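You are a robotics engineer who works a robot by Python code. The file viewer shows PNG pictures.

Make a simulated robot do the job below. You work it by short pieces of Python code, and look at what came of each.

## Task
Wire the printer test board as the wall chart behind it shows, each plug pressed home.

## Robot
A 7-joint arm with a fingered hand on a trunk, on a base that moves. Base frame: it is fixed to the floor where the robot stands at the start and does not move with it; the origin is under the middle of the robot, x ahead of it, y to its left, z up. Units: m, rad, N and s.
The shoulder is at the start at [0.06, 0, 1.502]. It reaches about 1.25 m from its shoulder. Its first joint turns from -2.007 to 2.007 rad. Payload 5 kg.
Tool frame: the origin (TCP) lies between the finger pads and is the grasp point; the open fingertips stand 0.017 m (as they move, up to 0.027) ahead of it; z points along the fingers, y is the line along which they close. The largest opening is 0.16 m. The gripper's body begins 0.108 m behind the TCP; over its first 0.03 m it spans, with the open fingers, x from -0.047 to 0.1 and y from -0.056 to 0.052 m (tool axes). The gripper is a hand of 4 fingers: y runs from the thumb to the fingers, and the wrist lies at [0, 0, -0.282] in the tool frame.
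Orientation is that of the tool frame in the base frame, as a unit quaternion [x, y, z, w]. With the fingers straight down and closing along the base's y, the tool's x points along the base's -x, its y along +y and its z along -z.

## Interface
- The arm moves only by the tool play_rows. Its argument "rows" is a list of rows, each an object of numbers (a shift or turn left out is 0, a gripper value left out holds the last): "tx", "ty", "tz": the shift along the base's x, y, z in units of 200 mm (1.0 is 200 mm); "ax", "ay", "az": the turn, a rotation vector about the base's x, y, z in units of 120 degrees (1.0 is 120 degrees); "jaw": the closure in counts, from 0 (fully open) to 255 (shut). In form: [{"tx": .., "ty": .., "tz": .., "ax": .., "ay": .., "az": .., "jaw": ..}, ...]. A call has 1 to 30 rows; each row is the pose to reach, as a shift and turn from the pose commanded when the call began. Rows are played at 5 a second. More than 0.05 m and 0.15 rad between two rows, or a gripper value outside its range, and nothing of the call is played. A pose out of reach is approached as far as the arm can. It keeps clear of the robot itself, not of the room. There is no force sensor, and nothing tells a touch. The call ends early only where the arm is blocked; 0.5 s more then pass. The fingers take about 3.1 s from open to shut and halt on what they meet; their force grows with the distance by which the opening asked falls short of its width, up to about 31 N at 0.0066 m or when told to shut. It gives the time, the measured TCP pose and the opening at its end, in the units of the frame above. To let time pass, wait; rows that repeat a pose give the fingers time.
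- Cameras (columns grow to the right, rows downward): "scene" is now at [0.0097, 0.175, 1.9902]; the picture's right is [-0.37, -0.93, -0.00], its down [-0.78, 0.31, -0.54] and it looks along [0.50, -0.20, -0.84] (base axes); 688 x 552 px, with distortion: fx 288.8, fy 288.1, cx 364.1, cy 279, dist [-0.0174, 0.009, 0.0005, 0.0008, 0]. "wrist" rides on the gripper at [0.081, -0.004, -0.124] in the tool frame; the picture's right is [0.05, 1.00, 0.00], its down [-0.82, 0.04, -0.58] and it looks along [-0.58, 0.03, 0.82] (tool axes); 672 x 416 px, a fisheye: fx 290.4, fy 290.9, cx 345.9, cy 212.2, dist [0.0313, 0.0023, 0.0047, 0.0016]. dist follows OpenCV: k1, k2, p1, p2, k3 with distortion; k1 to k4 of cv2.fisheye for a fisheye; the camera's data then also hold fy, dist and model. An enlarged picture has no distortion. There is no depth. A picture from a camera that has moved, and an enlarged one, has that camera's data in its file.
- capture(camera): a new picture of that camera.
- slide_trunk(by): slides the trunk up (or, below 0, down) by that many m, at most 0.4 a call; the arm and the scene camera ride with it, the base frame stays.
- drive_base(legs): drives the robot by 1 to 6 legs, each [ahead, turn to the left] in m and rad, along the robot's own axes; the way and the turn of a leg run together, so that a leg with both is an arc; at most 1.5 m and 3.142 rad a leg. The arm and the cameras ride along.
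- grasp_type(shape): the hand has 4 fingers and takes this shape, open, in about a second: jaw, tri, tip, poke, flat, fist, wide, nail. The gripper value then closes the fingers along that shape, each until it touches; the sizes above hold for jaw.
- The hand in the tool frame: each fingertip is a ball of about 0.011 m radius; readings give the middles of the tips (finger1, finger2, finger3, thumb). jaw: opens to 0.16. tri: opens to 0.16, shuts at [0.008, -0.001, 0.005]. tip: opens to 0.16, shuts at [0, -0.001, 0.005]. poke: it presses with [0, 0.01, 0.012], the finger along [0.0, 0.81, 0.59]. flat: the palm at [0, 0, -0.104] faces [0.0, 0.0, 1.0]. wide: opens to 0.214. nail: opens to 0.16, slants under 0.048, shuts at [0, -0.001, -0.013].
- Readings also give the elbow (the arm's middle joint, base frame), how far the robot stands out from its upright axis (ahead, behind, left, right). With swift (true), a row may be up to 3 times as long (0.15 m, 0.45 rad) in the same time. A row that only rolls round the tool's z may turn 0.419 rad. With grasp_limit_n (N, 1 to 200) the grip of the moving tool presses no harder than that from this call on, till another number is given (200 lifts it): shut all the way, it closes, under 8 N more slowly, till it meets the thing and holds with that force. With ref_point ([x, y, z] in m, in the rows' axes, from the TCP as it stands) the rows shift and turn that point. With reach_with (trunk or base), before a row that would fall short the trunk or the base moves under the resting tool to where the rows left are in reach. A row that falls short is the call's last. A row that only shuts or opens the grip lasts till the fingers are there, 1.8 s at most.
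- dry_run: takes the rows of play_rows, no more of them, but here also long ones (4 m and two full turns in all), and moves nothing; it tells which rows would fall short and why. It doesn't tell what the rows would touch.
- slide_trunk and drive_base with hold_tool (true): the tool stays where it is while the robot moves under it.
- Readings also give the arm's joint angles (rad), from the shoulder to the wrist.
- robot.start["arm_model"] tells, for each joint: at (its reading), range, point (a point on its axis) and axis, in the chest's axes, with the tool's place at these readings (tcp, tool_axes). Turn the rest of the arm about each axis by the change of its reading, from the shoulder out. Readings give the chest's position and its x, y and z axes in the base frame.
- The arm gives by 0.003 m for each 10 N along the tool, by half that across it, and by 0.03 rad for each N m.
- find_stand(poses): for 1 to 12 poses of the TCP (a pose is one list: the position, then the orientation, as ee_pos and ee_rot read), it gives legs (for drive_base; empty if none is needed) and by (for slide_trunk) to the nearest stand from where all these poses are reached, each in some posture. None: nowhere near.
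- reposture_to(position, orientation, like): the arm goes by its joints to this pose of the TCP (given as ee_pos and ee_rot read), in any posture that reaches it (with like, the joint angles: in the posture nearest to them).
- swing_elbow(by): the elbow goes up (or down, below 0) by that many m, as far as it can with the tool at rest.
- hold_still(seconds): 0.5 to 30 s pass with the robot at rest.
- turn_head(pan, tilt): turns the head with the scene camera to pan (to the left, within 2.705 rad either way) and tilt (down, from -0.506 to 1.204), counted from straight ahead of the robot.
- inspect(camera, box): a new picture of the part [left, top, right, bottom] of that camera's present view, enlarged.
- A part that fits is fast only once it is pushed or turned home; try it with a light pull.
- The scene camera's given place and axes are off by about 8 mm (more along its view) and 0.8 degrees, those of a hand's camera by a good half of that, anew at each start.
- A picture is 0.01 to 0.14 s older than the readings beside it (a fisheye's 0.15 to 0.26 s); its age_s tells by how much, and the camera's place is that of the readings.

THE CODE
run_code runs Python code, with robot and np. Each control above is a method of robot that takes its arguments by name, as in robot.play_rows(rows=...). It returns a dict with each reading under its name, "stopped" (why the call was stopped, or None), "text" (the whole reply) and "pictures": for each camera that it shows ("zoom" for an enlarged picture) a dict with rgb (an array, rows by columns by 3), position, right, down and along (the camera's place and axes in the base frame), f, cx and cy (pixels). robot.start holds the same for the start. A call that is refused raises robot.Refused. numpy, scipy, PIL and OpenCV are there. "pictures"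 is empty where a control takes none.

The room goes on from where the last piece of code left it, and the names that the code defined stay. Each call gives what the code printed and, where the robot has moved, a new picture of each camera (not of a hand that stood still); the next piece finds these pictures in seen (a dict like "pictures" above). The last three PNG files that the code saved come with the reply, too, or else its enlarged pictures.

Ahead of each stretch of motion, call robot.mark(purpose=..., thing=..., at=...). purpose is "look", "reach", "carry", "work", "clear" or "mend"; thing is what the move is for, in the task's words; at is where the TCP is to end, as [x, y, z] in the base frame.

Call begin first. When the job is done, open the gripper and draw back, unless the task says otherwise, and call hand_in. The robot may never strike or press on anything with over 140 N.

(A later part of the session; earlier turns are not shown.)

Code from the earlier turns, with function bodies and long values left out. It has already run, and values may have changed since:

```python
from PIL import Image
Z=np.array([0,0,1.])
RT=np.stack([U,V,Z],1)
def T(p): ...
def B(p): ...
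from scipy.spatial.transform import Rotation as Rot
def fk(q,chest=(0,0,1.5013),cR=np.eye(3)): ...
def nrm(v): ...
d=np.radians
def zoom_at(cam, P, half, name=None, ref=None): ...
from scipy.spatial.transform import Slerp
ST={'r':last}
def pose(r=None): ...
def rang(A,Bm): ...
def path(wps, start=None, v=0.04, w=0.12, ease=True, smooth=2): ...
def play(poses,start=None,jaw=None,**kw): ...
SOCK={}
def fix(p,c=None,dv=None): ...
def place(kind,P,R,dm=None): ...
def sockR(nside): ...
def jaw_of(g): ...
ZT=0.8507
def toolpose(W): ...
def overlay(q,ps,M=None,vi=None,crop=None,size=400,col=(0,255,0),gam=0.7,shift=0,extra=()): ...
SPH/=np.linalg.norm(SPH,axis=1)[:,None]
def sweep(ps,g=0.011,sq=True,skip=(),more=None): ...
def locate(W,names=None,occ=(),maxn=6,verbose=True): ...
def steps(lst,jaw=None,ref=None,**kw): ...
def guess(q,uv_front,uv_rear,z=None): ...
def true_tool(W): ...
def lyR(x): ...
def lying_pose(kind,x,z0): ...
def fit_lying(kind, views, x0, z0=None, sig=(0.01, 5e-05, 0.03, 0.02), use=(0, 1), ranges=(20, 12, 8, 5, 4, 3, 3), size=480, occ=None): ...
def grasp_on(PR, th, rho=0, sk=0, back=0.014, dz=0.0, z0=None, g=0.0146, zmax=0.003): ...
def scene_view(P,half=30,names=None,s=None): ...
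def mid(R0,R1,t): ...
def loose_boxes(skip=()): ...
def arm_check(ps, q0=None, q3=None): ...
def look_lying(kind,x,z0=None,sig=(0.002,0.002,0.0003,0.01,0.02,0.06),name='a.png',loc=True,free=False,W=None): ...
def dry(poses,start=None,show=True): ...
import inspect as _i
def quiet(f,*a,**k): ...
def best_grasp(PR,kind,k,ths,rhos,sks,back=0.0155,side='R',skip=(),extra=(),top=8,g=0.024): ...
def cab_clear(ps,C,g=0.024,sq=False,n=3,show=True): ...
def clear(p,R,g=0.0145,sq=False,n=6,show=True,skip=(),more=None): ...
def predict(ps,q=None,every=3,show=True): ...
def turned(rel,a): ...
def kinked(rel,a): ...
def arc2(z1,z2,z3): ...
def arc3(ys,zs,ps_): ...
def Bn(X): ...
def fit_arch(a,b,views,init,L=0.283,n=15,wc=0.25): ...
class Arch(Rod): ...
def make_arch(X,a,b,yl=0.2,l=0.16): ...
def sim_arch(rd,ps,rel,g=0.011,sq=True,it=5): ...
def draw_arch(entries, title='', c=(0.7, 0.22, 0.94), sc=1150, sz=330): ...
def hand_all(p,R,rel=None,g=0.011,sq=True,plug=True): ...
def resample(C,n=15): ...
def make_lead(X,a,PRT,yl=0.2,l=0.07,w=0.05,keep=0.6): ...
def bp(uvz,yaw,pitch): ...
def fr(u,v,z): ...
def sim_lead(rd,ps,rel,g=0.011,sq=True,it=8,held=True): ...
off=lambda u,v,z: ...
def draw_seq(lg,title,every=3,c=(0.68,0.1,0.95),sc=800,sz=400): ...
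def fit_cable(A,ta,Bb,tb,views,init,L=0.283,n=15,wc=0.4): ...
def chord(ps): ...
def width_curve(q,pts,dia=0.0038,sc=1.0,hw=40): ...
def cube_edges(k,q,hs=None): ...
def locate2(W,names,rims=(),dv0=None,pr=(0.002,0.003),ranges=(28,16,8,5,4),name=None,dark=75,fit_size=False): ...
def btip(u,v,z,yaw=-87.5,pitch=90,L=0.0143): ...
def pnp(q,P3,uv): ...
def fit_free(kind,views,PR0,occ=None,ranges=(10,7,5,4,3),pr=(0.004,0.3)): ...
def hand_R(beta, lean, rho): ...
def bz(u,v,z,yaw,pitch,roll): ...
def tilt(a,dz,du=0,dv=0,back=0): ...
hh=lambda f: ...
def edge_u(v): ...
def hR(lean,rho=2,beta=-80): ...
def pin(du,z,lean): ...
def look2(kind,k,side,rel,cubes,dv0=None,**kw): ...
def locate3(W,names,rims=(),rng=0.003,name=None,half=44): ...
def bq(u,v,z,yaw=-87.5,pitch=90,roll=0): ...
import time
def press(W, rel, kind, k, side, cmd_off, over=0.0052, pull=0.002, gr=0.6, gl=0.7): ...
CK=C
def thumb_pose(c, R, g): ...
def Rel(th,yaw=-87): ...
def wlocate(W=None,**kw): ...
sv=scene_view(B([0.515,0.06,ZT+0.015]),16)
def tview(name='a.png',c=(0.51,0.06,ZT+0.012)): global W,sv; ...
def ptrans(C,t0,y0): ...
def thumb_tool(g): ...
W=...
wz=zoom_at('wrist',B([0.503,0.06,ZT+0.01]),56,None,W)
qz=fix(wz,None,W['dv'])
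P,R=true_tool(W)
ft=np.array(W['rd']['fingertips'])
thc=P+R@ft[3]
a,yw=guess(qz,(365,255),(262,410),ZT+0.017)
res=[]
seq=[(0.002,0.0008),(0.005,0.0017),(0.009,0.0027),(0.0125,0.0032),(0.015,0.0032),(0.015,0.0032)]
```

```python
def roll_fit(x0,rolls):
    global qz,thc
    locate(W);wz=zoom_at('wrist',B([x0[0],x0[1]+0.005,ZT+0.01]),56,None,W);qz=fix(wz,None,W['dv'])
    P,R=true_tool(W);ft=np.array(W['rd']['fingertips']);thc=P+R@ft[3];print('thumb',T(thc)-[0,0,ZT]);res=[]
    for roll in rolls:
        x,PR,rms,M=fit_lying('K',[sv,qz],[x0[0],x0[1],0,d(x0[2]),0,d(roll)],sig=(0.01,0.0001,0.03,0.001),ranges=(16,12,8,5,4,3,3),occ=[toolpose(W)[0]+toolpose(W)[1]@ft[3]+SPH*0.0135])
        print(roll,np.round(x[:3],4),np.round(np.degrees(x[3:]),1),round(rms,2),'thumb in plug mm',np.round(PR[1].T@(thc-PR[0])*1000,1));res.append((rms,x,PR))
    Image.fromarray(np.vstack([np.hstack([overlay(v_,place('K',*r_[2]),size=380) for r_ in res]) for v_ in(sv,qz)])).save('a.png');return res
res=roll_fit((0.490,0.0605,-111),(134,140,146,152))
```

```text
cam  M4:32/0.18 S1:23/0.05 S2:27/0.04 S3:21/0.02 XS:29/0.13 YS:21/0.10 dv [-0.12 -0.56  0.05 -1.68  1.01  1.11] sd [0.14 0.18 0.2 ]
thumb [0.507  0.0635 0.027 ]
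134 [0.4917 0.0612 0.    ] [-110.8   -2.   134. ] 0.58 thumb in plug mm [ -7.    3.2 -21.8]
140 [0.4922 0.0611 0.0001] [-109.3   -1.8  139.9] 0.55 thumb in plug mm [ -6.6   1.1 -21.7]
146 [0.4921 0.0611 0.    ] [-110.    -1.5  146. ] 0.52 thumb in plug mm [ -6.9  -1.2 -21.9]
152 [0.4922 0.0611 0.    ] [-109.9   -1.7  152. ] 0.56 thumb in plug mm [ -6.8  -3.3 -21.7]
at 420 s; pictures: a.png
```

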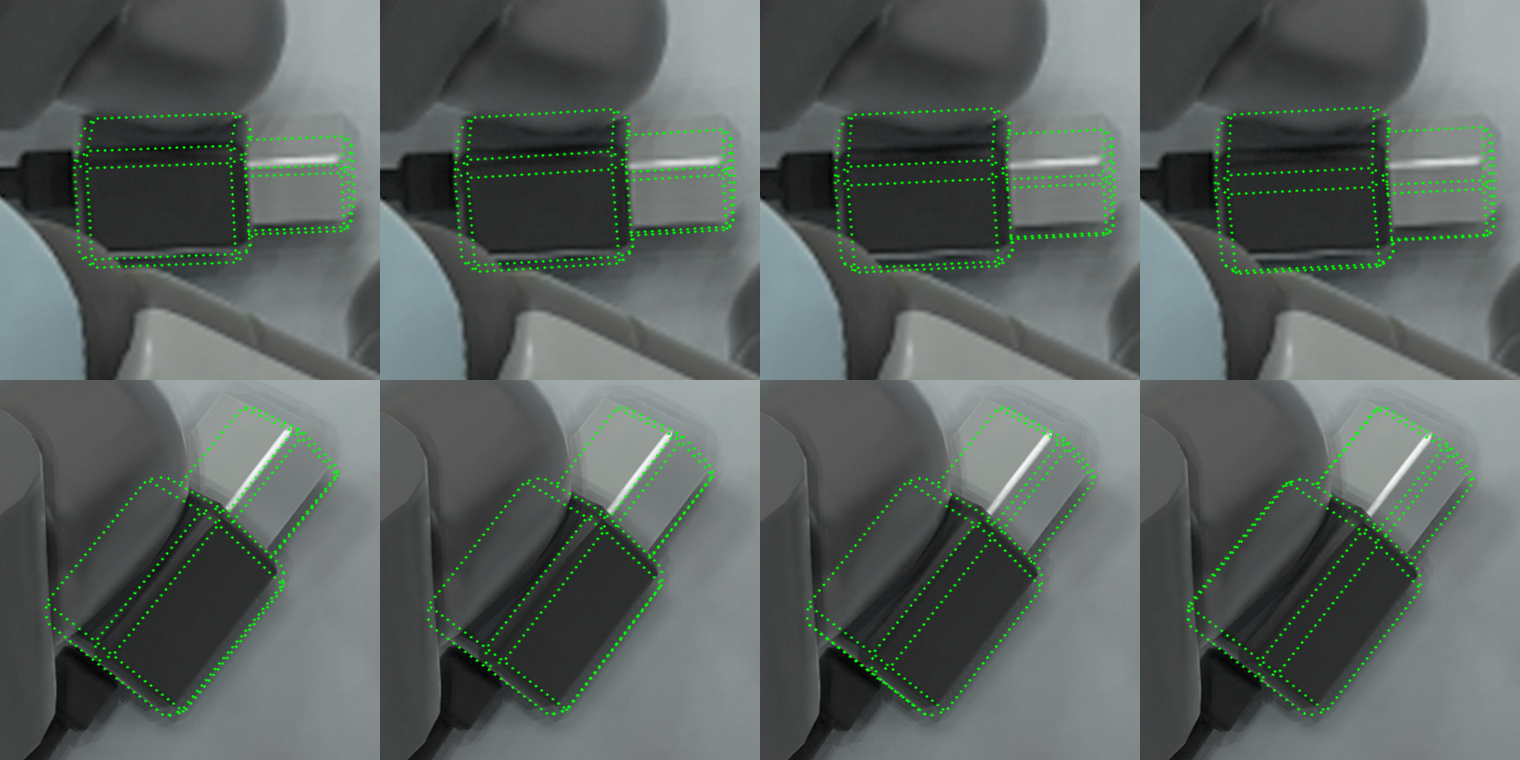

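```python
seq=[(0.0,-0.0015),(0.0008,-0.0028),(0.003,-0.0028),(0.007,-0.002),(0.011,-0.0015),(0.013,-0.0015),(0.013,-0.0015)]
steps([(-a*0.94,a*0.34+0.001,z) for a,z in seq]);tview('a.png',(0.49,0.065,ZT+0.01))
```

```text
t 421.1 stop None uvz [0.4691 0.0662 0.8769] gap 0.0269 q [-0.169, 1.035, 0.595, 2.442, -1.47, 1.246, -1.185] elbow [0.58 0.1  1.48] chest z 1.2536
thumb (reading) [0.495  0.0702 0.0239] [ 0.0003 -0.0261  0.0037]
at 421 s; pictures: scene, wrist, a.png
```

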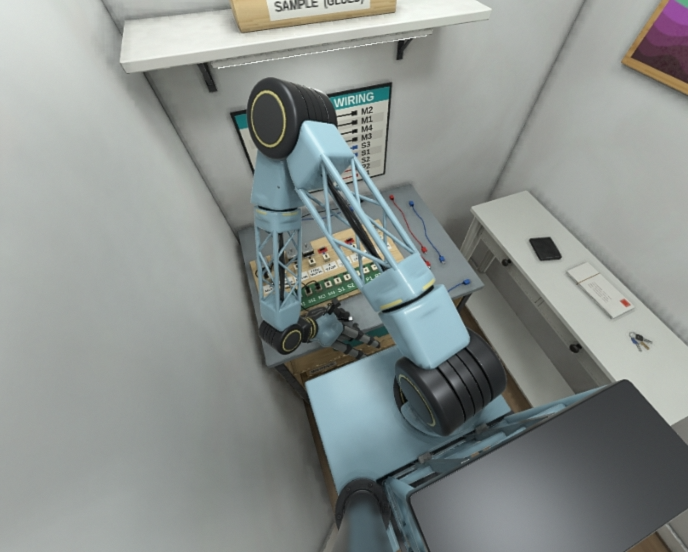

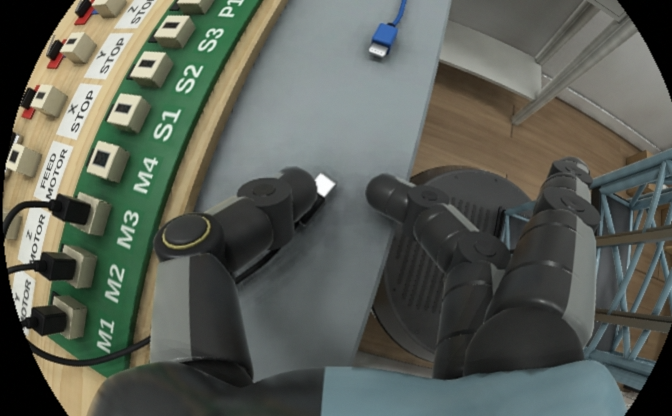

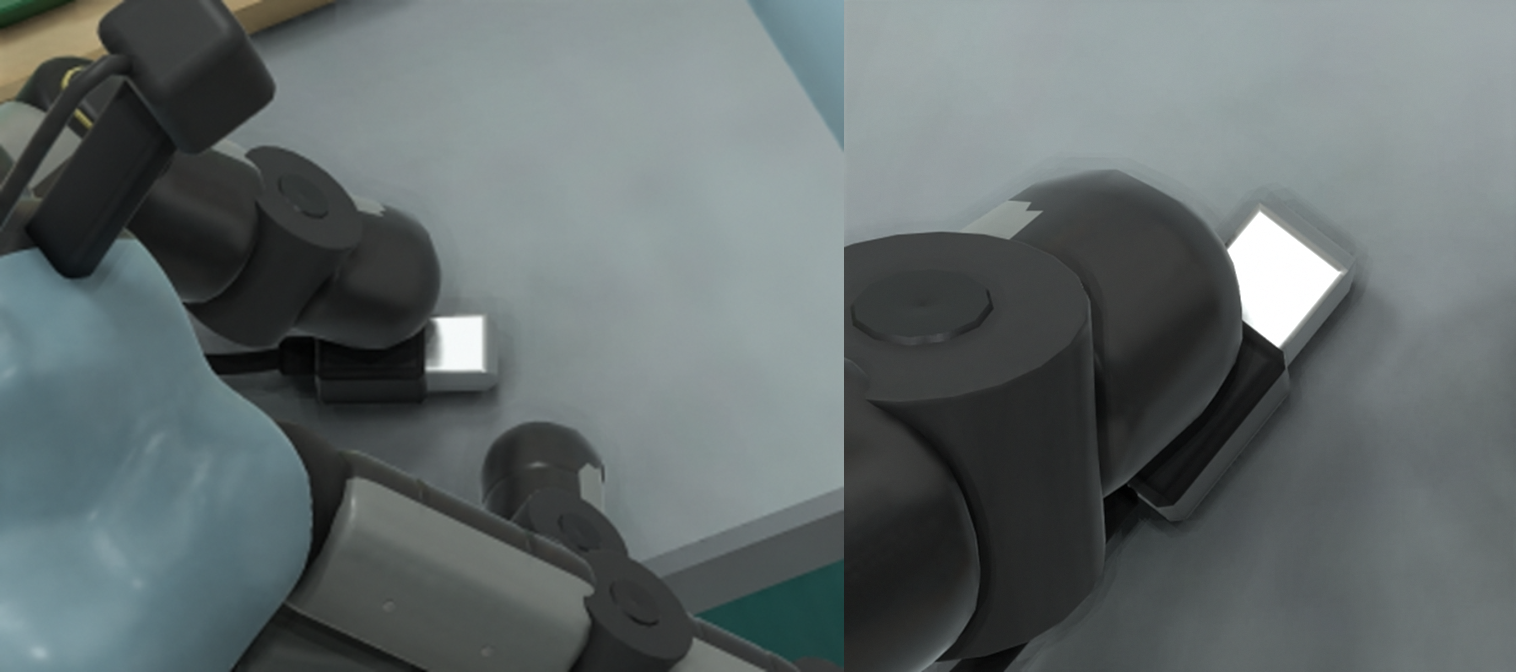

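```python
res=roll_fit((0.483,0.066,-111),(168,174,180))
xK=res[2][1].copy();xK[5]=0;PRK=lying_pose('K',xK,ZT)
o=best_grasp(PRK,'K','FM',(35,40,45),(0,2),(0,),back=0.0155)
print(T(pose()[1][:,2]))
```

```text
cam  M4:12/0.05 S1:17/0.27 S2:17/0.09 S3:15/0.19 XS:17/0.07 YS:19/0.08 dv [ 0.07 -0.92 -1.09 -0.12  0.56  1.84] sd [0.4  0.2  0.28]
thumb [0.494  0.0692 0.0256]
168 [ 0.4853  0.065  -0.    ] [-111.1    5.8  168. ] 0.76 thumb in plug mm [ -8.7  -2.9 -17.8]
174 [ 0.4852  0.065  -0.    ] [-110.5    5.7  174. ] 0.7 thumb in plug mm [ -8.7  -4.9 -17.9]
180 [ 0.485   0.0652 -0.    ] [-110.7    3.8  179.9] 0.58 thumb in plug mm [ -8.1  -6.9 -18.1]
(np.float64(0.2), 35, 2, 0, np.float64(5.1), (7.9, 'thpip', 'pcb'), (0.9, 'f1tip', 'M4'), (2.6, 'thtip', 'motFM'))
(np.float64(-0.0), 40, 2, 0, np.float64(5.0), (11.5, 'thpip', 'pcb'), (0.6, 'f1tip', 'M4'), (2.5, 'f1tip', 'S1'))
(-0.3, 45, 0, 0, np.float64(4.3), (15.3, 'f3dip', 'table'), (-0.3, 'f1tip', 'M4'), (1.0, 'f1tip', 'S1'))
(-0.3, 40, 0, 0, np.float64(4.3), (11.3, 'f3m', 'table'), (-0.3, 'f1tip', 'M4'), (2.6, 'thtip', 'motFM'))
(-0.3, 35, 0, 0, np.float64(4.4), (7.2, 'f3m', 'table'), (-0.3, 'f1tip', 'M4'), (2.7, 'thtip', 'motFM'))
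(np.float64(-0.9), 45, 2, 0, np.float64(5.0), (15.0, 'thpip', 'pcb'), (-0.3, 'f1tip', 'pcb'), (-0.5, 'f1tip', 'S1'))
[ 0.1855 -0.6852 -0.7044]
at 421 s; pictures: a.png
```

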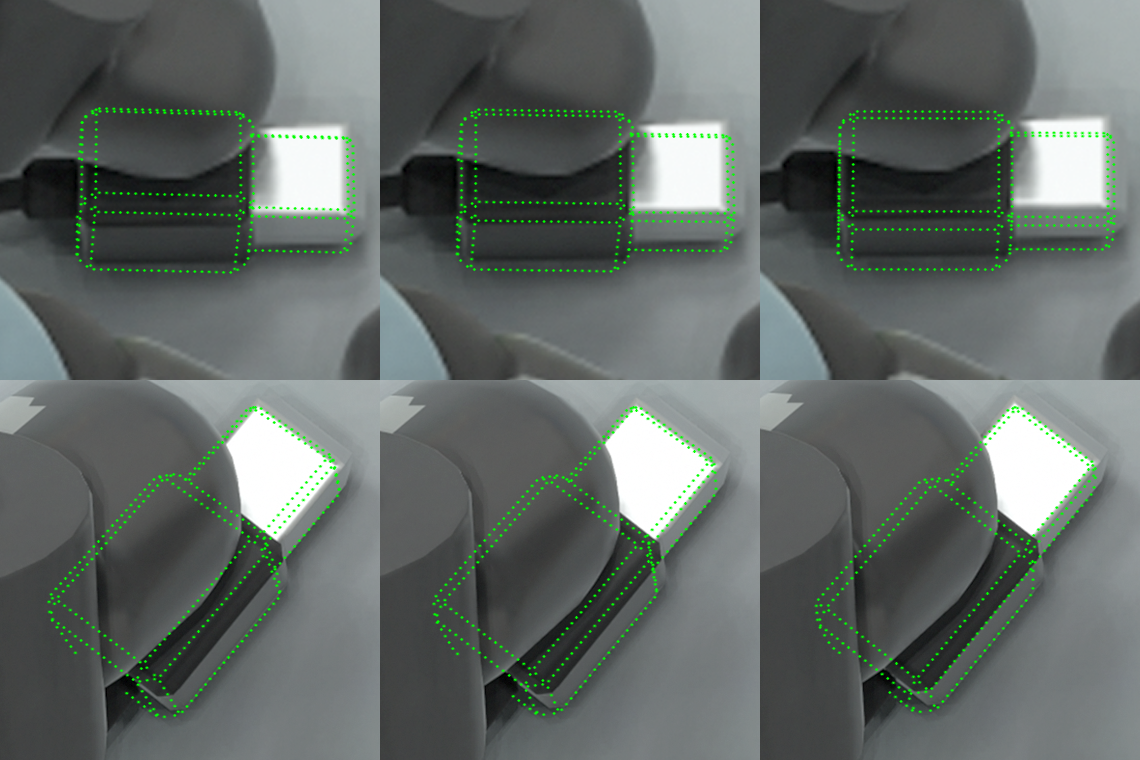

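```python
xK=np.array([0.4855,0.0652,0,d(-110.7),0,0]);PRK=lying_pose('K',xK,ZT)
gp,gR=grasp_on(PRK,d(35),d(1.5),0,back=0.0155)
p0,R0=pose();tl=np.array([0.0003,-0.0261,0.0037]);a_=PRK[1][:,0];bk=nrm(np.cross(Z,a_));print(T(bk))
off=(p0+R0@tl)-thc;print('reading-true',T(off))
F0=PRK[0]*1;F0[2]=ZT
seq=[(0.009,0.0085,0.027,0.06),(0.010,0.010,0.0272,0.25),(0.011,0.0115,0.027,0.45),(0.0125,0.013,0.0265,0.65),(0.014,0.016,0.0248,0.83),(0.015,0.020,0.0215,0.95),(0.0155,0.0228,0.018,1),(0.0155,0.0228,0.018,1)]
ps=[(F0-a_*b+bk*y+Z*z+off*np.array([1,1,0.6])-mid(R0,gR,f)@tl,mid(R0,gR,f)) for b,y,z,f in seq]
print([round(rang(a[1],b[1]),2) for a,b in zip([(p0,R0)]+ps,ps)])
sweep(ps,0.026,False);arm_check(ps);predict(ps)
print(dry(ps,(p0,R0)));clear(gp,gR,0.026,False);cab_clear(ps,CK[:11],0.026)
```

```text
pinch over axis mm 5.8, finger3 over table mm -8.7, hand elevation 35
[ 0.9354 -0.3535  0.    ]
reading-true [ 0.0011  0.001  -0.0017]
[np.float64(0.04), np.float64(0.12), np.float64(0.13), np.float64(0.13), np.float64(0.12), np.float64(0.08), np.float64(0.03), np.float64(0.0)]
  min clearance [((3.7, 'thtip', 'table'), 6), ((3.7, 'thtip', 'table'), 7), ((7.2, 'thtip', 'table'), 5)]
  wrist max z near shelf None max u 0.576 max v 0.301
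0 [-0.16  1.04  0.6   2.42 -1.43  1.25 -1.2 ] [0.59 0.1  1.48] 
3 [-0.11  1.09  0.61  2.21 -1.12  1.33 -1.24] [0.6  0.08 1.45] 
6 [-0.08  1.14  0.59  2.07 -0.98  1.39 -1.25] [0.62 0.06 1.43] 
7 [-0.08  1.14  0.59  2.07 -0.98  1.39 -1.25] [0.62 0.06 1.43] 
  elbow max v 0.10 max u 0.62  min q6 1.25  q7 -1.25..-1.20  q5 -1.43..-0.98
True
   [(-0.0, 'thtip', 'table'), (2.3, 'f2tip', 'table'), (4.9, 'thpip', 'pcb'), (6.5, 'f3m', 'table'), (6.5, 'thpip', 'board'), (10.4, 'wj', 'leftwall')]
  cable [(np.float64(-1.4), 6, 'body', [0.59, 0.197, 0.919]), (np.float64(-1.4), 7, 'body', [0.59, 0.197, 0.919]), (np.float64(7.0), 5, 'body', [0.588, 0.198, 0.917])]
at 421 s; pictures: scene, wrist
```

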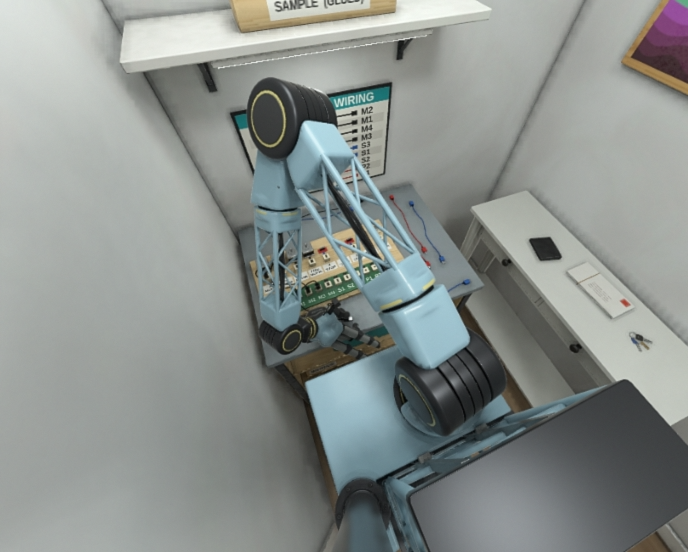

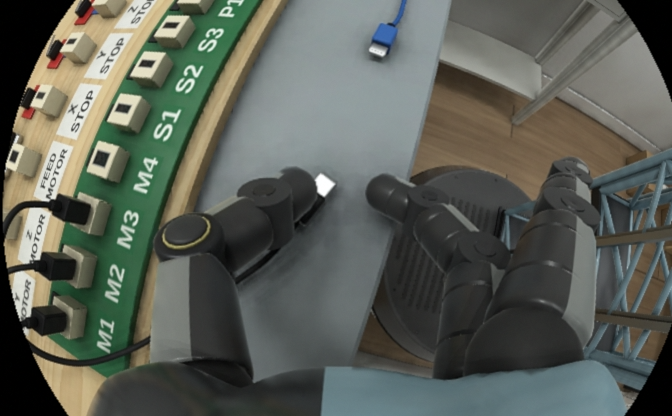

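```python
gp,gR=grasp_on(PRK,d(40),d(1.5),0,back=0.0155)
ps=[(F0-a_*b+bk*y+Z*z+off*np.array([1,1,0.6])-mid(R0,gR,f)@tl,mid(R0,gR,f)) for b,y,z,f in seq]
sweep(ps,0.026,False);arm_check(ps);clear(gp,gR,0.026,False);cab_clear(ps,CK[:11],0.026)
if dry(ps,(p0,R0)):
    robot.mark(purpose='reach',thing='feed motor plug',at=list(gp))
    play(ps,(p0,R0));time.sleep(0.4)
    W,x2,PR2=look_lying('K',xK,sig=(0.002,0.002,0.0003,0.02,0.03,0.1))
    P,R=true_tool(W);ft=np.array(W['rd']['fingertips']);print('thumb',T(P+R@ft[3])-[0,0,ZT],np.round(PR2[1].T@(P+R@ft[3]-PR2[0])*1000,1))
```

```text
pinch over axis mm 5.7, finger3 over table mm -6.0, hand elevation 40
  min clearance [((3.7, 'thtip', 'table'), 6), ((3.7, 'thtip', 'table'), 7), ((7.2, 'thtip', 'table'), 5)]
  wrist max z near shelf None max u 0.571 max v 0.288
   [(-0.0, 'thtip', 'table'), (2.2, 'f2tip', 'table'), (8.6, 'thpip', 'pcb'), (10.4, 'thpip', 'board'), (10.5, 'f3m', 'table'), (24.9, 'wj', 'leftwall')]
  cable [(np.float64(7.9), 6, 'body', [0.595, 0.193, 0.924]), (np.float64(7.9), 7, 'body', [0.595, 0.193, 0.924]), (np.float64(15.4), 5, 'body', [0.588, 0.198, 0.917])]
t 423.1 stop None uvz [0.4884 0.0837 0.869 ] gap 0.027 q [-0.038, 1.1, 0.616, 2.122, -1.004, 1.307, -1.251] elbow [0.61 0.05 1.45] chest z 1.2511
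 err mm [-1.7 -0.9 -1.5] rot [0.0081 0.0067 0.0007]
cam  M4:12/0.09 S1:29/0.05 S2:20/0.08 S3:28/0.09 P1:14/0.10 P2:20/0.11 dv [ 1.01 -1.14 -0.01 -3.77  0.86  2.74] sd [0.27 0.26 0.31]
search 0.39 (next 0.37) [ -3.6  -3.9   0.2 -12.3 -44.1 176.4]
search 0.50 (next -) [  0.3  -0.   -0.1   2.7 -48.1   3.4]
plug front [0.4913 0.0664 0.857 ] yaw,pitch,roll [-100.3   -5.2   -0.8] lift mm -2.5
thumb [0.5116 0.0726 0.017 ] [-8.7 18.8 11.8]
at 423 s; pictures: scene, wrist, a.png
```

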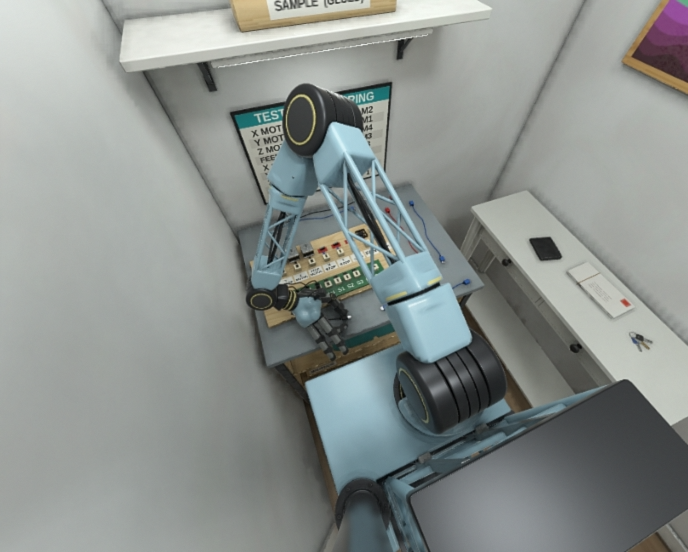

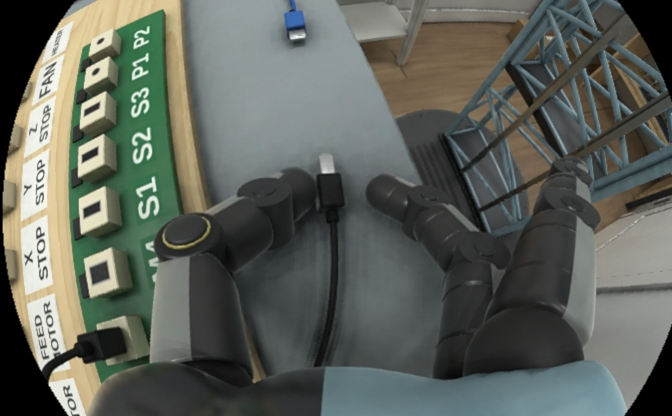

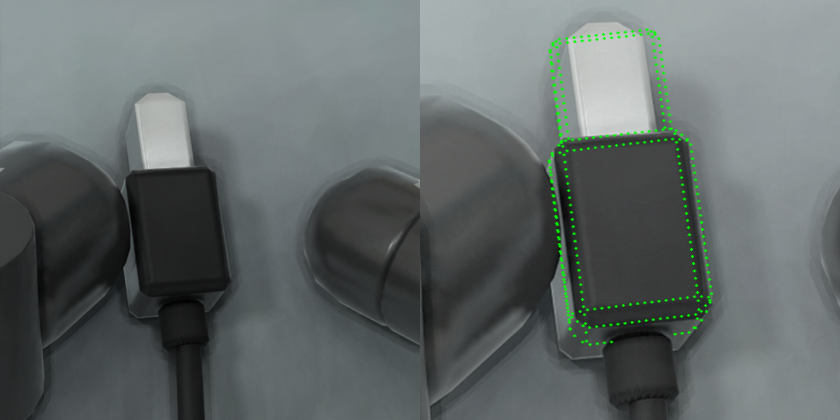

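```python
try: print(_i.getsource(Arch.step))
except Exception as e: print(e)
print([k for k in dir(Arch) if not k.startswith('__')])
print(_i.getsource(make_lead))
res=[]
sv=quiet(scene_view,B([0.49,0.07,ZT+0.01]),14)
res=roll_fit((0.489,0.0665,-105),(92,100,108,116))
sv2=scene_view(B([0.56,0.14,0.9]),45);Image.fromarray(sv2['rgb']).save('b.png')
```

```text
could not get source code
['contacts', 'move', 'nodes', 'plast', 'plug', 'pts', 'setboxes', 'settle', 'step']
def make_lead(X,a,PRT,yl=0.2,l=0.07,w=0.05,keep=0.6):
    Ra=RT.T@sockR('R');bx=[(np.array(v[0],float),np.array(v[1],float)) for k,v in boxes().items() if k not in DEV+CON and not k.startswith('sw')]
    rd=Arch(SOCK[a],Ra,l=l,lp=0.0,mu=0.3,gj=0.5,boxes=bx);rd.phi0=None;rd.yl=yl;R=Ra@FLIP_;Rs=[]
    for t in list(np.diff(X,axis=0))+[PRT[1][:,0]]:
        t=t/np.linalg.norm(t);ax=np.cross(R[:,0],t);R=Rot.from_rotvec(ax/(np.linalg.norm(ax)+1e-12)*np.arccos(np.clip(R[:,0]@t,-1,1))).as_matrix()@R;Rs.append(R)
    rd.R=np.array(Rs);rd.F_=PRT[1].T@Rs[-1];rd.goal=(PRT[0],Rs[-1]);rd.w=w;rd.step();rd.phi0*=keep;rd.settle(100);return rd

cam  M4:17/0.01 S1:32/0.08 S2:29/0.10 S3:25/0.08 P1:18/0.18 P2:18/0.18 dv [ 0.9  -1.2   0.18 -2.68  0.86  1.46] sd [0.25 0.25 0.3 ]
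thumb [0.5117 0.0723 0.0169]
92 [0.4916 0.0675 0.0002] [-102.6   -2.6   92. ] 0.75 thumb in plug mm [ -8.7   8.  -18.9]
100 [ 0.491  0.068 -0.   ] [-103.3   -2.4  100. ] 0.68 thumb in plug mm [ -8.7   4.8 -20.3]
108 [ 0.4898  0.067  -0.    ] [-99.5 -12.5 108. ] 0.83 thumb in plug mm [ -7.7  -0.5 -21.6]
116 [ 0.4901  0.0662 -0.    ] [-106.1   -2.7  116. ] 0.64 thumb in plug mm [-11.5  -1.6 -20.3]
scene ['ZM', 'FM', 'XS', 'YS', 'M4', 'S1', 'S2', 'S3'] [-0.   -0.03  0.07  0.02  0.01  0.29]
at 423 s; pictures: a.png, b.png
```

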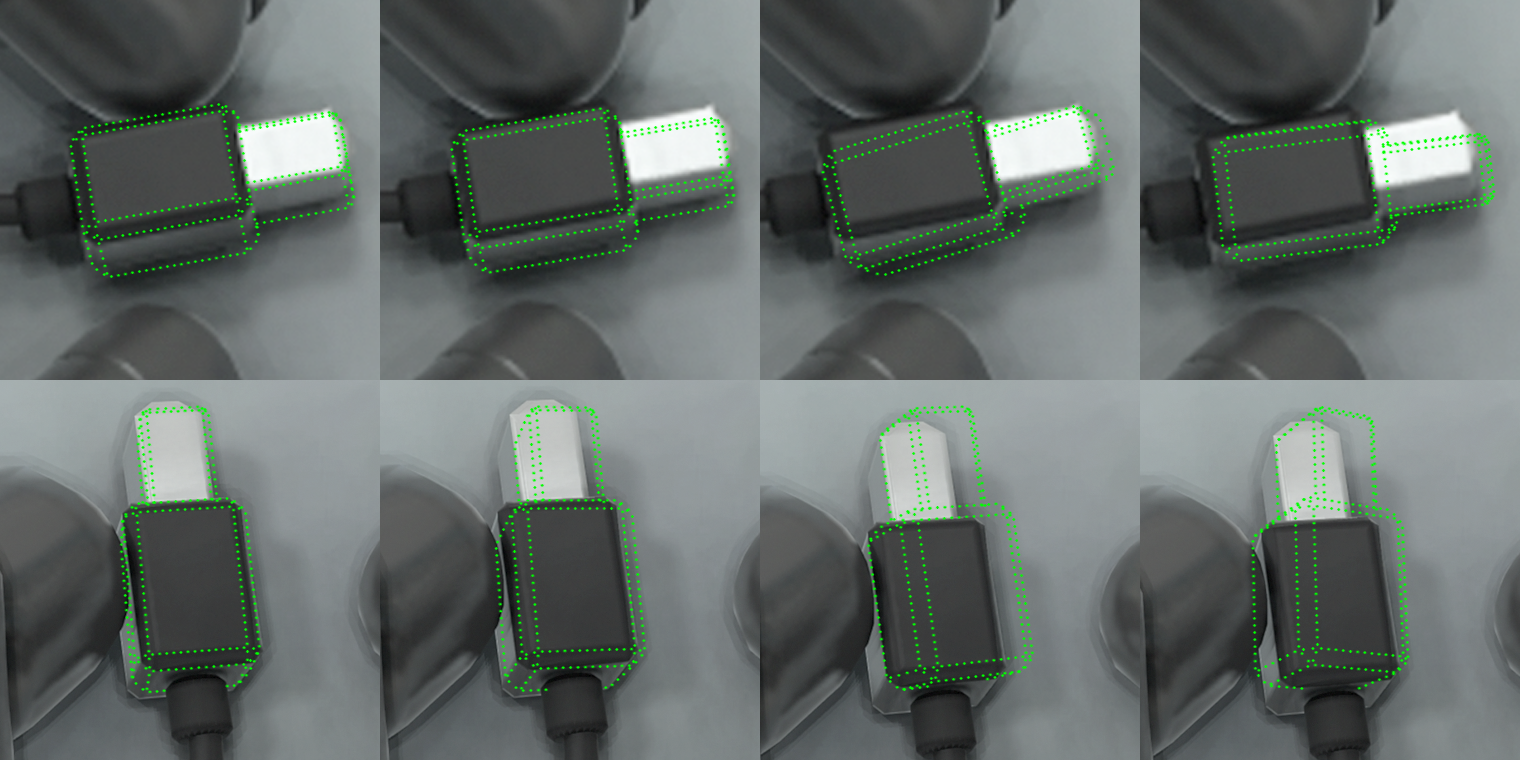

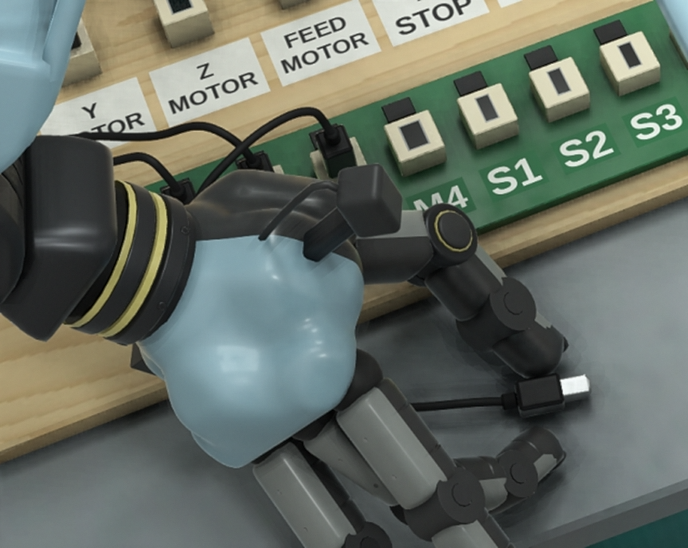

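```python
import copy
def goto(rd,PRa,PRb,n=None):
    n=n or max(2,int(max(np.linalg.norm(PRb[0]-PRa[0])/0.002,rang(PRa[1],PRb[1])/0.02)));sl=Slerp([0,1],Rot.from_matrix([PRa[1],PRb[1]]))
    for i in range(1,n+1):
        rd.goal=(PRa[0]+(PRb[0]-PRa[0])*i/n,sl(i/n).as_matrix()@rd.F_)
        for _ in range(4): rd.step()
    rd.settle(60)
def PT(u,v,yaw,z=0.0074,pitch=0): return (np.array([u,v,ZT+z]),RT.T@lyR([0,0,0,d(yaw),d(pitch),0]))
def geo(rd):
    X=rd.nodes();return ptrans(np.r_[X,[X[-1]+rd.R[-1][:,0]*0.02]],np.array([0,0,1.]),RT.T@sockR('R')[:,1]*np.sign((RT.T@sockR('R'))[0,1]))
cands=[(0.491,0.068,-103),(0.47,0.03,-110),(0.465,0.0,-115),(0.46,-0.015,-125),(0.455,0.03,-135),(0.51,-0.02,-95),(0.51,-0.05,-100),(0.51,-0.08,-100)]
t0=time.time();tiles=[]
for keep,l in((0.4,0.1),(0.9,0.1),(0.6,0.07)):
    A0=PT(0.5212,0.0522,-87);rd0=make_lead(CK,'M3',A0,keep=keep,l=l);g0=geo(rd0);goto(rd0,A0,PT(*cands[0]));out=[round(g0),round(geo(rd0))];lg=[(rd0.nodes().copy(),)]
    for c in cands[1:]:
        rd=copy.deepcopy(rd0);goto(rd,PT(*cands[0]),PT(*c));out.append(round(geo(rd)));lg.append((rd.nodes().copy(),))
    print(keep,l,out);tiles.append(draw_seq(lg,str((keep,l)),1,c=(0.58,0.08,0.92),sc=1100,sz=380))
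print(time.time()-t0);Image.fromarray(np.vstack(tiles)).save('a.png')
```

```text
0.4 0.1 [-60, -55, -29, -16, -11, -35, -23, -8, 19]
0.9 0.1 [-74, -69, -44, -30, -23, -50, -38, -20, 11]
0.6 0.07 [-67, -62, -41, -31, -28, -53, -38, -25, 5]
11.279129981994629
at 423 s; pictures: a.png
```

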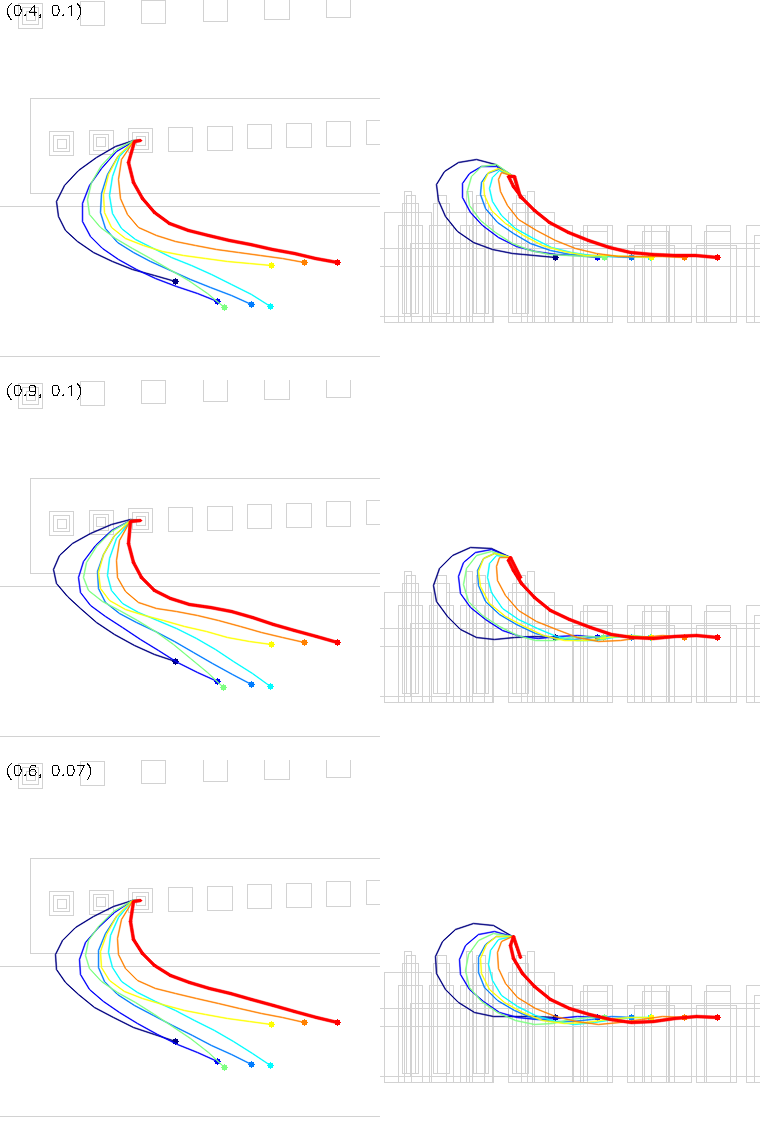

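```python
print(loose_boxes())
for c in [(0.515,-0.09,-95),(0.52,-0.09,-95),(0.52,-0.105,-95),(0.525,-0.10,-90),(0.515,-0.11,-100)]:
    PRc=lying_pose('K',[c[0],c[1],0,d(c[2]),0,0],ZT);rear=T(PRc[0]-PRc[1][:,0]*0.026)
    print(c,'chord %.3f'%np.linalg.norm(rear-(SOCK['M3']+[0,0,0.026])))
    for th in(40,45):
        g_=quiet(grasp_on,PRc,d(th),d(1.5),0,back=0.0155);print('   ',th,[o for o in clear(*g_,0.028,False,show=False,more=loose_boxes()) if not(o[1] in('thtip','f2tip') and o[2]=='table')][:4])
for keep,l in((0.4,0.1),(0.9,0.1),(0.6,0.07)):
    A0=PT(0.5212,0.0522,-87);rd=make_lead(CK,'M3',A0,keep=keep,l=l);prev=A0;out=[]
    for c in[(0.491,0.068,-103),(0.505,-0.02,-100),(0.52,-0.08,-97),(0.52,-0.095,-97),(0.52,-0.11,-97)]:
        goto(rd,prev,PT(*c));prev=PT(*c);out.append((round(geo(rd)),round(float(np.linalg.norm(rd.F)),3)))
    print(keep,l,out)
print(np.round(rd.nodes(),3))
```

```text
{'B1R': (array([ 0.9591, -0.1373,  0.8507]), array([ 0.975 , -0.1167,  0.8649])), 'B1Rb': (array([ 0.96  , -0.1463,  0.8555]), array([ 0.9723, -0.1346,  0.86  ])), 'B1L': (array([0.979 , 0.1779, 0.8507]), array([0.9946, 0.1984, 0.8649])), 'B1Lb': (array([0.9814, 0.1958, 0.8555]), array([0.9935, 0.2073, 0.86  ])), 'K3R': (array([ 0.9941, -0.1952,  0.8507]), array([ 1.0092, -0.1751,  0.8649])), 'K3Rb': (array([ 0.9955, -0.207 ,  0.8538]), array([ 1.0074, -0.193 ,  0.8619])), 'K3L': (array([0.9987, 0.1207, 0.8507]), array([1.0138, 0.1407, 0.8649])), 'K3Lb': (array([1.0006, 0.1385, 0.8538]), array([1.0124, 0.1525, 0.8619])), 'B0L': (array([ 0.4583, -0.075 ,  0.8507]), array([ 0.4732, -0.055 ,  0.8649])), 'B0Lb': (array([ 0.4599, -0.057 ,  0.8555]), array([ 0.4716, -0.046 ,  0.86  ])), 'B0R': (array([ 0.4545, -0.3906,  0.8507]), array([ 0.4696, -0.3705,  0.8649])), 'B0Rb': (array([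 0.4559, -0.3996,  0.8555]), array([ 0.4678, -0.3884,  0.86  ])), 'B2N': (array([ 0.5751, -0.3597,  0.8507]), array([ 0.5962, -0.343 ,  0.8649])), 'B2Nb': (array([ 0.5662, -0.3562,  0.8555]), array([ 0.5784, -0.3434,  0.86  ])), 'B2F': (array([ 0.8893, -0.3916,  0.8507]), array([ 0.9103, -0.3752,  0.8649])), 'B2Fb': (array([ 0.9072, -0.391 ,  0.8555]), array([ 0.9192, -0.3784,  0.86  ])), 'R1N': (array([ 0.5752, -0.2962,  0.8507]), array([ 0.5957, -0.2805,  0.8649])), 'R1Nb': (array([ 0.5665, -0.2917,  0.8553]), array([ 0.5766, -0.2863,  0.8603])), 'R1F': (array([ 0.8902, -0.2758,  0.8507]), array([ 0.9109, -0.2599,  0.8649])), 'R1Fb': (array([ 0.9093, -0.2697,  0.8553]), array([ 0.9195, -0.2643,  0.8603])), 'R2N': (array([ 0.641 , -0.3179,  0.8507]), array([ 0.6613, -0.3025,  0.8649])), 'R2Nb': (array([ 0.6321, -0.3124,  0.8553]), array([ 0.6423, -0.3071,  0.8603])), 'R2F': (array([ 0.9569, -0.3271,  0.8507]), array([ 0.9771, -0.3118,  0.8649])), 'R2Fb': (array([ 0.9759, -0.3225,  0.8553]), array([ 0.986 , -0.3173,  0.8603]))}
(0.515, -0.09, -95) chord 0.224
    40 [(-0.9, 'f2dip', 'B0L'), (1.6, 'thdip', 'board'), (3.6, 'f2dip', 'B0Lb'), (5.5, 'thpip', 'pcb')]
    45 [(0.1, 'f2dip', 'B0L'), (2.2, 'thdip', 'board'), (4.8, 'f2dip', 'B0Lb'), (8.3, 'thm', 'pcb')]
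(0.52, -0.09, -95) chord 0.222
    40 [(-3.0, 'thdip', 'board'), (3.1, 'thm', 'pcb'), (3.3, 'f2dip', 'B0L'), (3.9, 'f3dip', 'table')]
    45 [(-2.1, 'thdip', 'board'), (3.9, 'f2dip', 'B0L'), (4.5, 'thm', 'pcb'), (6.9, 'f3dip', 'table')]
(0.52, -0.105, -95) chord 0.235
    40 [(-2.4, 'thdip', 'board'), (3.2, 'f2dip', 'B0L'), (3.6, 'thm', 'pcb'), (3.9, 'f3dip', 'table')]
    45 [(-1.6, 'thdip', 'board'), (3.9, 'f2dip', 'B0L'), (5.0, 'thm', 'pcb'), (6.9, 'f3dip', 'table')]
(0.525, -0.1, -90) chord 0.229
    40 [(-4.6, 'thdip', 'board'), (1.9, 'thm', 'pcb'), (4.7, 'f3dip', 'table'), (5.0, 'f2dip', 'B0L')]
    45 [(-3.6, 'thdip', 'board'), (3.3, 'thm', 'pcb'), (5.7, 'f2dip', 'B0L'), (7.6, 'f3dip', 'table')]
(0.515, -0.11, -100) chord 0.241
    40 [(0.2, 'thdip', 'board'), (1.7, 'f2dip', 'B0L'), (2.6, 'f3dip', 'table'), (5.5, 'thpip', 'pcb')]
    45 [(1.0, 'thdip', 'board'), (2.5, 'f2dip', 'B0L'), (5.8, 'f3dip', 'table'), (7.0, 'thm', 'pcb')]
0.4 0.1 [(-55, 0.015), (-24, 0.015), (14, 0.028), (32, 0.047), (56, 0.09)]
0.9 0.1 [(-69, 0.008), (-39, 0.033), (5, 0.064), (26, 0.091), (54, 0.144)]
0.6 0.07 [(-62, 0.008), (-40, 0.008), (-1, 0.015), (20, 0.023), (53, 0.04)]
[[ 0.625  0.125  0.913]
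 [ 0.624  0.131  0.933]
 [ 0.608  0.124  0.923]
 [ 0.595  0.113  0.912]
 [ 0.584  0.1    0.901]
 [ 0.576  0.085  0.891]
 [ 0.568  0.068  0.882]
 [ 0.562  0.05   0.875]
 [ 0.557  0.031  0.87 ]
 [ 0.552  0.012  0.865]
 [ 0.545 -0.006  0.861]
 [ 0.539 -0.026  0.86 ]
 [ 0.533 -0.045  0.86 ]
 [ 0.527 -0.064  0.86 ]
 [ 0.523 -0.084  0.859]]
at 423 s; pictures: none, as the robot has not moved
```

```python
xK=np.array([0.4913,0.0673,0,d(-103),0,d(90)]);PRK=lying_pose('K',xK,ZT)
gp,gR=grasp_on(PRK,d(41),d(1.5),0,back=0.016,g=0.0142,dz=0.0007)
PRe=lying_pose('K',[0.515,-0.093,0,d(-94),0,d(90)],ZT);ge=grasp_on(PRe,d(43),d(1.5),0,back=0.016,g=0.0142,dz=0.0015)
st=true_tool(W)
wp=[(gp*0.9+ge[0]*0.1+Z*0.012,mid(gR,ge[1],0.15)),(gp*0.35+ge[0]*0.65+Z*0.015+B([0.004,0,0]),mid(gR,ge[1],0.7)),(ge[0]+Z*0.007+B([0,0.004,0]),ge[1]),ge]
lift=path(wp,(gp,gR),v=0.03);lift+=[lift[-1]]
ps=[((st[0]+gp)/2+Z*0.001+B([0.002,0,0]),mid(st[1],gR,0.6)),(gp,gR),(gp,gR),(gp,gR)]+lift
o=[(([x for x in clear(p,R,0.013,True,show=False,more=loose_boxes()) if not(x[1] in('thtip','f2tip') and x[2]=='table')][0]),i) for i,(p,R) in enumerate(ps)];print(sorted(o)[:4])
predict(ps);print(dry(ps,st),len(ps))
clear(*ge,0.026,False,more=loose_boxes())
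```

```text
pinch over axis mm 6.1, finger3 over table mm -4.7, hand elevation 41
  pinch over axis mm 6.9, finger3 over table mm -2.7, hand elevation 43
[((-6.7, 'f3dip', 'table'), 11), ((-6.7, 'f3dip', 'table'), 12), ((-3.2, 'f3tip', 'table'), 10), ((-0.9, 'f3tip', 'table'), 9)]
Traceback (most recent call last):
  File "code176", line 4, in predict
    qq,e,el=ikc(p,R,qq);ev.append(el);Q.append(qq)
            ~~~^^^^^^^^
  File "code168", line 6, in ikc
    s=least_squares(f,np.clip(q0,RNG[:,0]+1e-3,RNG[:,1]-1e-3),bounds=(RNG[:,0],RNG[:,1]));pp,RR,pts=fk(s.x,c,cR);return s.x,np.linalg.norm(pp-p),T(pts[3])
  File "code168", line 5, in f
    pp,RR,pts=fk(q,c,cR);return np.r_[(pp-p)*100,Rot.from_matrix(RR@R.T).as_rotvec()*30,0.1*(q-q0),wp*(q[2]-(pref or 0))]
              ~~^^^^^^^^
  File "code8", line 10, in fk
    pts.append(R@PT[i]+t)
                 ~~^^^
TypeError: 'function' object is not subscriptable
at 423 s; pictures: none, as the robot has not moved
```

```python
plugAt=PT
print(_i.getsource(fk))
am=robot.start['arm_model'];print(type(am),am if not isinstance(am,dict) else {k:(v if k!='joints' else v[:2]) for k,v in am.items()})
import types
def names_in(co):
    s=set(co.co_names)
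    for c in co.co_consts:
        if isinstance(c,types.CodeType): s|=names_in(c)
    return s
mine=['A','C','F0','R1','A0','THR','CK','Bb','PT','Rel','goto','geo','c0','tp','tc','uc','off','tl','bk','a_','seq','res','cs','fs','wp','ge','lift','pa','pb','mid_','pics','nm','x','q','p','r','s','o','c','t0','its','hp','st','ps']
for k,v in list(globals().items()):
    if isinstance(v,types.FunctionType):
        u=[n for n in names_in(v.__code__) if n in mine and n not in('x',)]
        if u: print(k,u,end='; ')
```

```text
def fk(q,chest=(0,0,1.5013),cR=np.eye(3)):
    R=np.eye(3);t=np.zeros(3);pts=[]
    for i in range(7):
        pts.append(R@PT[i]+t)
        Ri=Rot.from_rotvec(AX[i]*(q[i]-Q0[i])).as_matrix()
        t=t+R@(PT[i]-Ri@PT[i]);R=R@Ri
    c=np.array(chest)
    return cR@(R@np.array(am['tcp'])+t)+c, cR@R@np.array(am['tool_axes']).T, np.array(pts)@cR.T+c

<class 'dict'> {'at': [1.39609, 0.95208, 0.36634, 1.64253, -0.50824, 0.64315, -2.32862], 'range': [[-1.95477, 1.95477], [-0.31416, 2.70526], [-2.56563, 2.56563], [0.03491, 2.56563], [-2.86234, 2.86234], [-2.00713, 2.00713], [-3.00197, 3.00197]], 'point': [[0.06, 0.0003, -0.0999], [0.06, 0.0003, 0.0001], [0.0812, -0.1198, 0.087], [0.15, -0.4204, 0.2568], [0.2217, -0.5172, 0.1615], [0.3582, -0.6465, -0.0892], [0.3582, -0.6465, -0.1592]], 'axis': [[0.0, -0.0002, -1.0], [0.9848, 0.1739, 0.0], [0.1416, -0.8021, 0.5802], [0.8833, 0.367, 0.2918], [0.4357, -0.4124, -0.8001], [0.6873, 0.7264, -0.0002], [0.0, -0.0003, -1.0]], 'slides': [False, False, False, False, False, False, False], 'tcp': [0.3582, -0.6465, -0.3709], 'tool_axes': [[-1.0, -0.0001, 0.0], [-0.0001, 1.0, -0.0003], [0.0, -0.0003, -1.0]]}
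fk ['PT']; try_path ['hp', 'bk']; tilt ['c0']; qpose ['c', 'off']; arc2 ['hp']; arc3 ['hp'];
at 423 s; pictures: none, as the robot has not moved
```

```python
PT=np.array(am['point'],float)
r=ST['r'];pp,RR,_=fk(np.array(r['joint angles']),r['chest position'],np.array(r['chest axes']).T);print(T(pp),T(pose()[0]),rang(RR,pose()[1]))
for th,rho in((43,1.5),(43,6),(48,4),(52,3)):
    ge=quiet(grasp_on,PRe,d(th),d(rho),0,back=0.016,g=0.0142,dz=0.0015)
    print(th,rho,[x for x in clear(*ge,0.013,True,show=False,more=loose_boxes()) if not(x[1] in('thtip','f2tip') and x[2]=='table')][:3])
```

```text
[0.4896 0.0849 0.8694] [0.4884 0.0837 0.869 ] 0.00286763744687313
43 1.5 [(-6.7, 'f3dip', 'table'), (5.1, 'f2dip', 'B0L'), (8.6, 'thm', 'board')]
43 6 [(-1.2, 'f3tip', 'table'), (5.8, 'thpip', 'pcb'), (6.4, 'thm', 'board')]
48 4 [(-2.7, 'f3tip', 'table'), (7.6, 'f2dip', 'B0L'), (8.9, 'thm', 'board')]
52 3 [(-3.2, 'f3tip', 'table'), (7.5, 'f2dip', 'B0L'), (9.9, 'thdip', 'board')]
at 423 s; pictures: none, as the robot has not moved
```

```python
ge=quiet(grasp_on,PRe,d(43),d(1.5),0,back=0.016,g=0.0142,dz=0.0015)
o=[(([x for x in clear(p,R,0.013,False,show=False,more=loose_boxes()) if not(x[1] in('thtip','f2tip') and x[2]=='table')][0]),i) for i,(p,R) in enumerate(ps)];print(sorted(o)[:4])
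predict(ps);clear(*ge,0.026,False,more=loose_boxes())
if dry(ps,st) and min(o)[0][0]>0:
    robot.mark(purpose='mend',thing='turn the feed motor plug flat',at=list(ge[0]))
    play(ps,st,[None,None]+[jaw_of(0.0115)]*(len(ps)-2),grasp_limit_n=14)
    tview('a.png',(0.515,-0.085,ZT+0.01))
    sv2=scene_view(B([0.56,0.03,0.9]),55);Image.fromarray(sv2['rgb']).save('b.png')
```

```text
[((5.1, 'f2dip', 'B0L'), 11), ((5.1, 'f2dip', 'B0L'), 12), ((9.6, 'f2dip', 'B0L'), 10), ((11.3, 'thpip', 'pcb'), 1)]
0 [-0.06  1.09  0.62  2.14 -1.05  1.31 -1.26] [0.61 0.05 1.45] 
3 [-0.08  1.09  0.61  2.16 -1.09  1.3  -1.26] [0.61 0.06 1.45] 
6 [ 0.    1.03  0.58  2.26 -1.2   1.26 -1.31] [0.6  0.02 1.48] 
9 [ 0.11  0.98  0.49  2.35 -1.39  1.19 -1.35] [ 0.59 -0.02  1.5 ] 
12 [ 0.13  1.    0.46  2.36 -1.46  1.17 -1.34] [ 0.59 -0.03  1.49] 
  elbow max v 0.06 max u 0.61  min q6 1.17  q7 -1.35..-1.26  q5 -1.46..-1.05
   [(0.9, 'f2dip', 'B0L'), (1.5, 'thtip', 'table'), (3.6, 'f2tip', 'table'), (3.9, 'thdip', 'board'), (5.7, 'f2dip', 'B0Lb'), (9.1, 'thpip', 'pcb')]
t 427.6 stop None uvz [ 0.5169 -0.0721  0.8683] gap 0.013 q [0.122, 1.004, 0.459, 2.351, -1.454, 1.169, -1.34] elbow [ 0.59 -0.03  1.49] chest z 1.2533
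 err mm [ 1.4  1.1 -0.2] rot [ 0.0027  0.0003 -0.0018]
thumb (reading) [ 0.535  -0.0757  0.0153] [ 0.0003 -0.0184  0.0029]
scene ['ZM', 'ZS', 'FAN'] [ 0.   -0.03  0.07  0.09  0.01 -0.08]
at 428 s; pictures: scene, wrist, a.png, b.png
```

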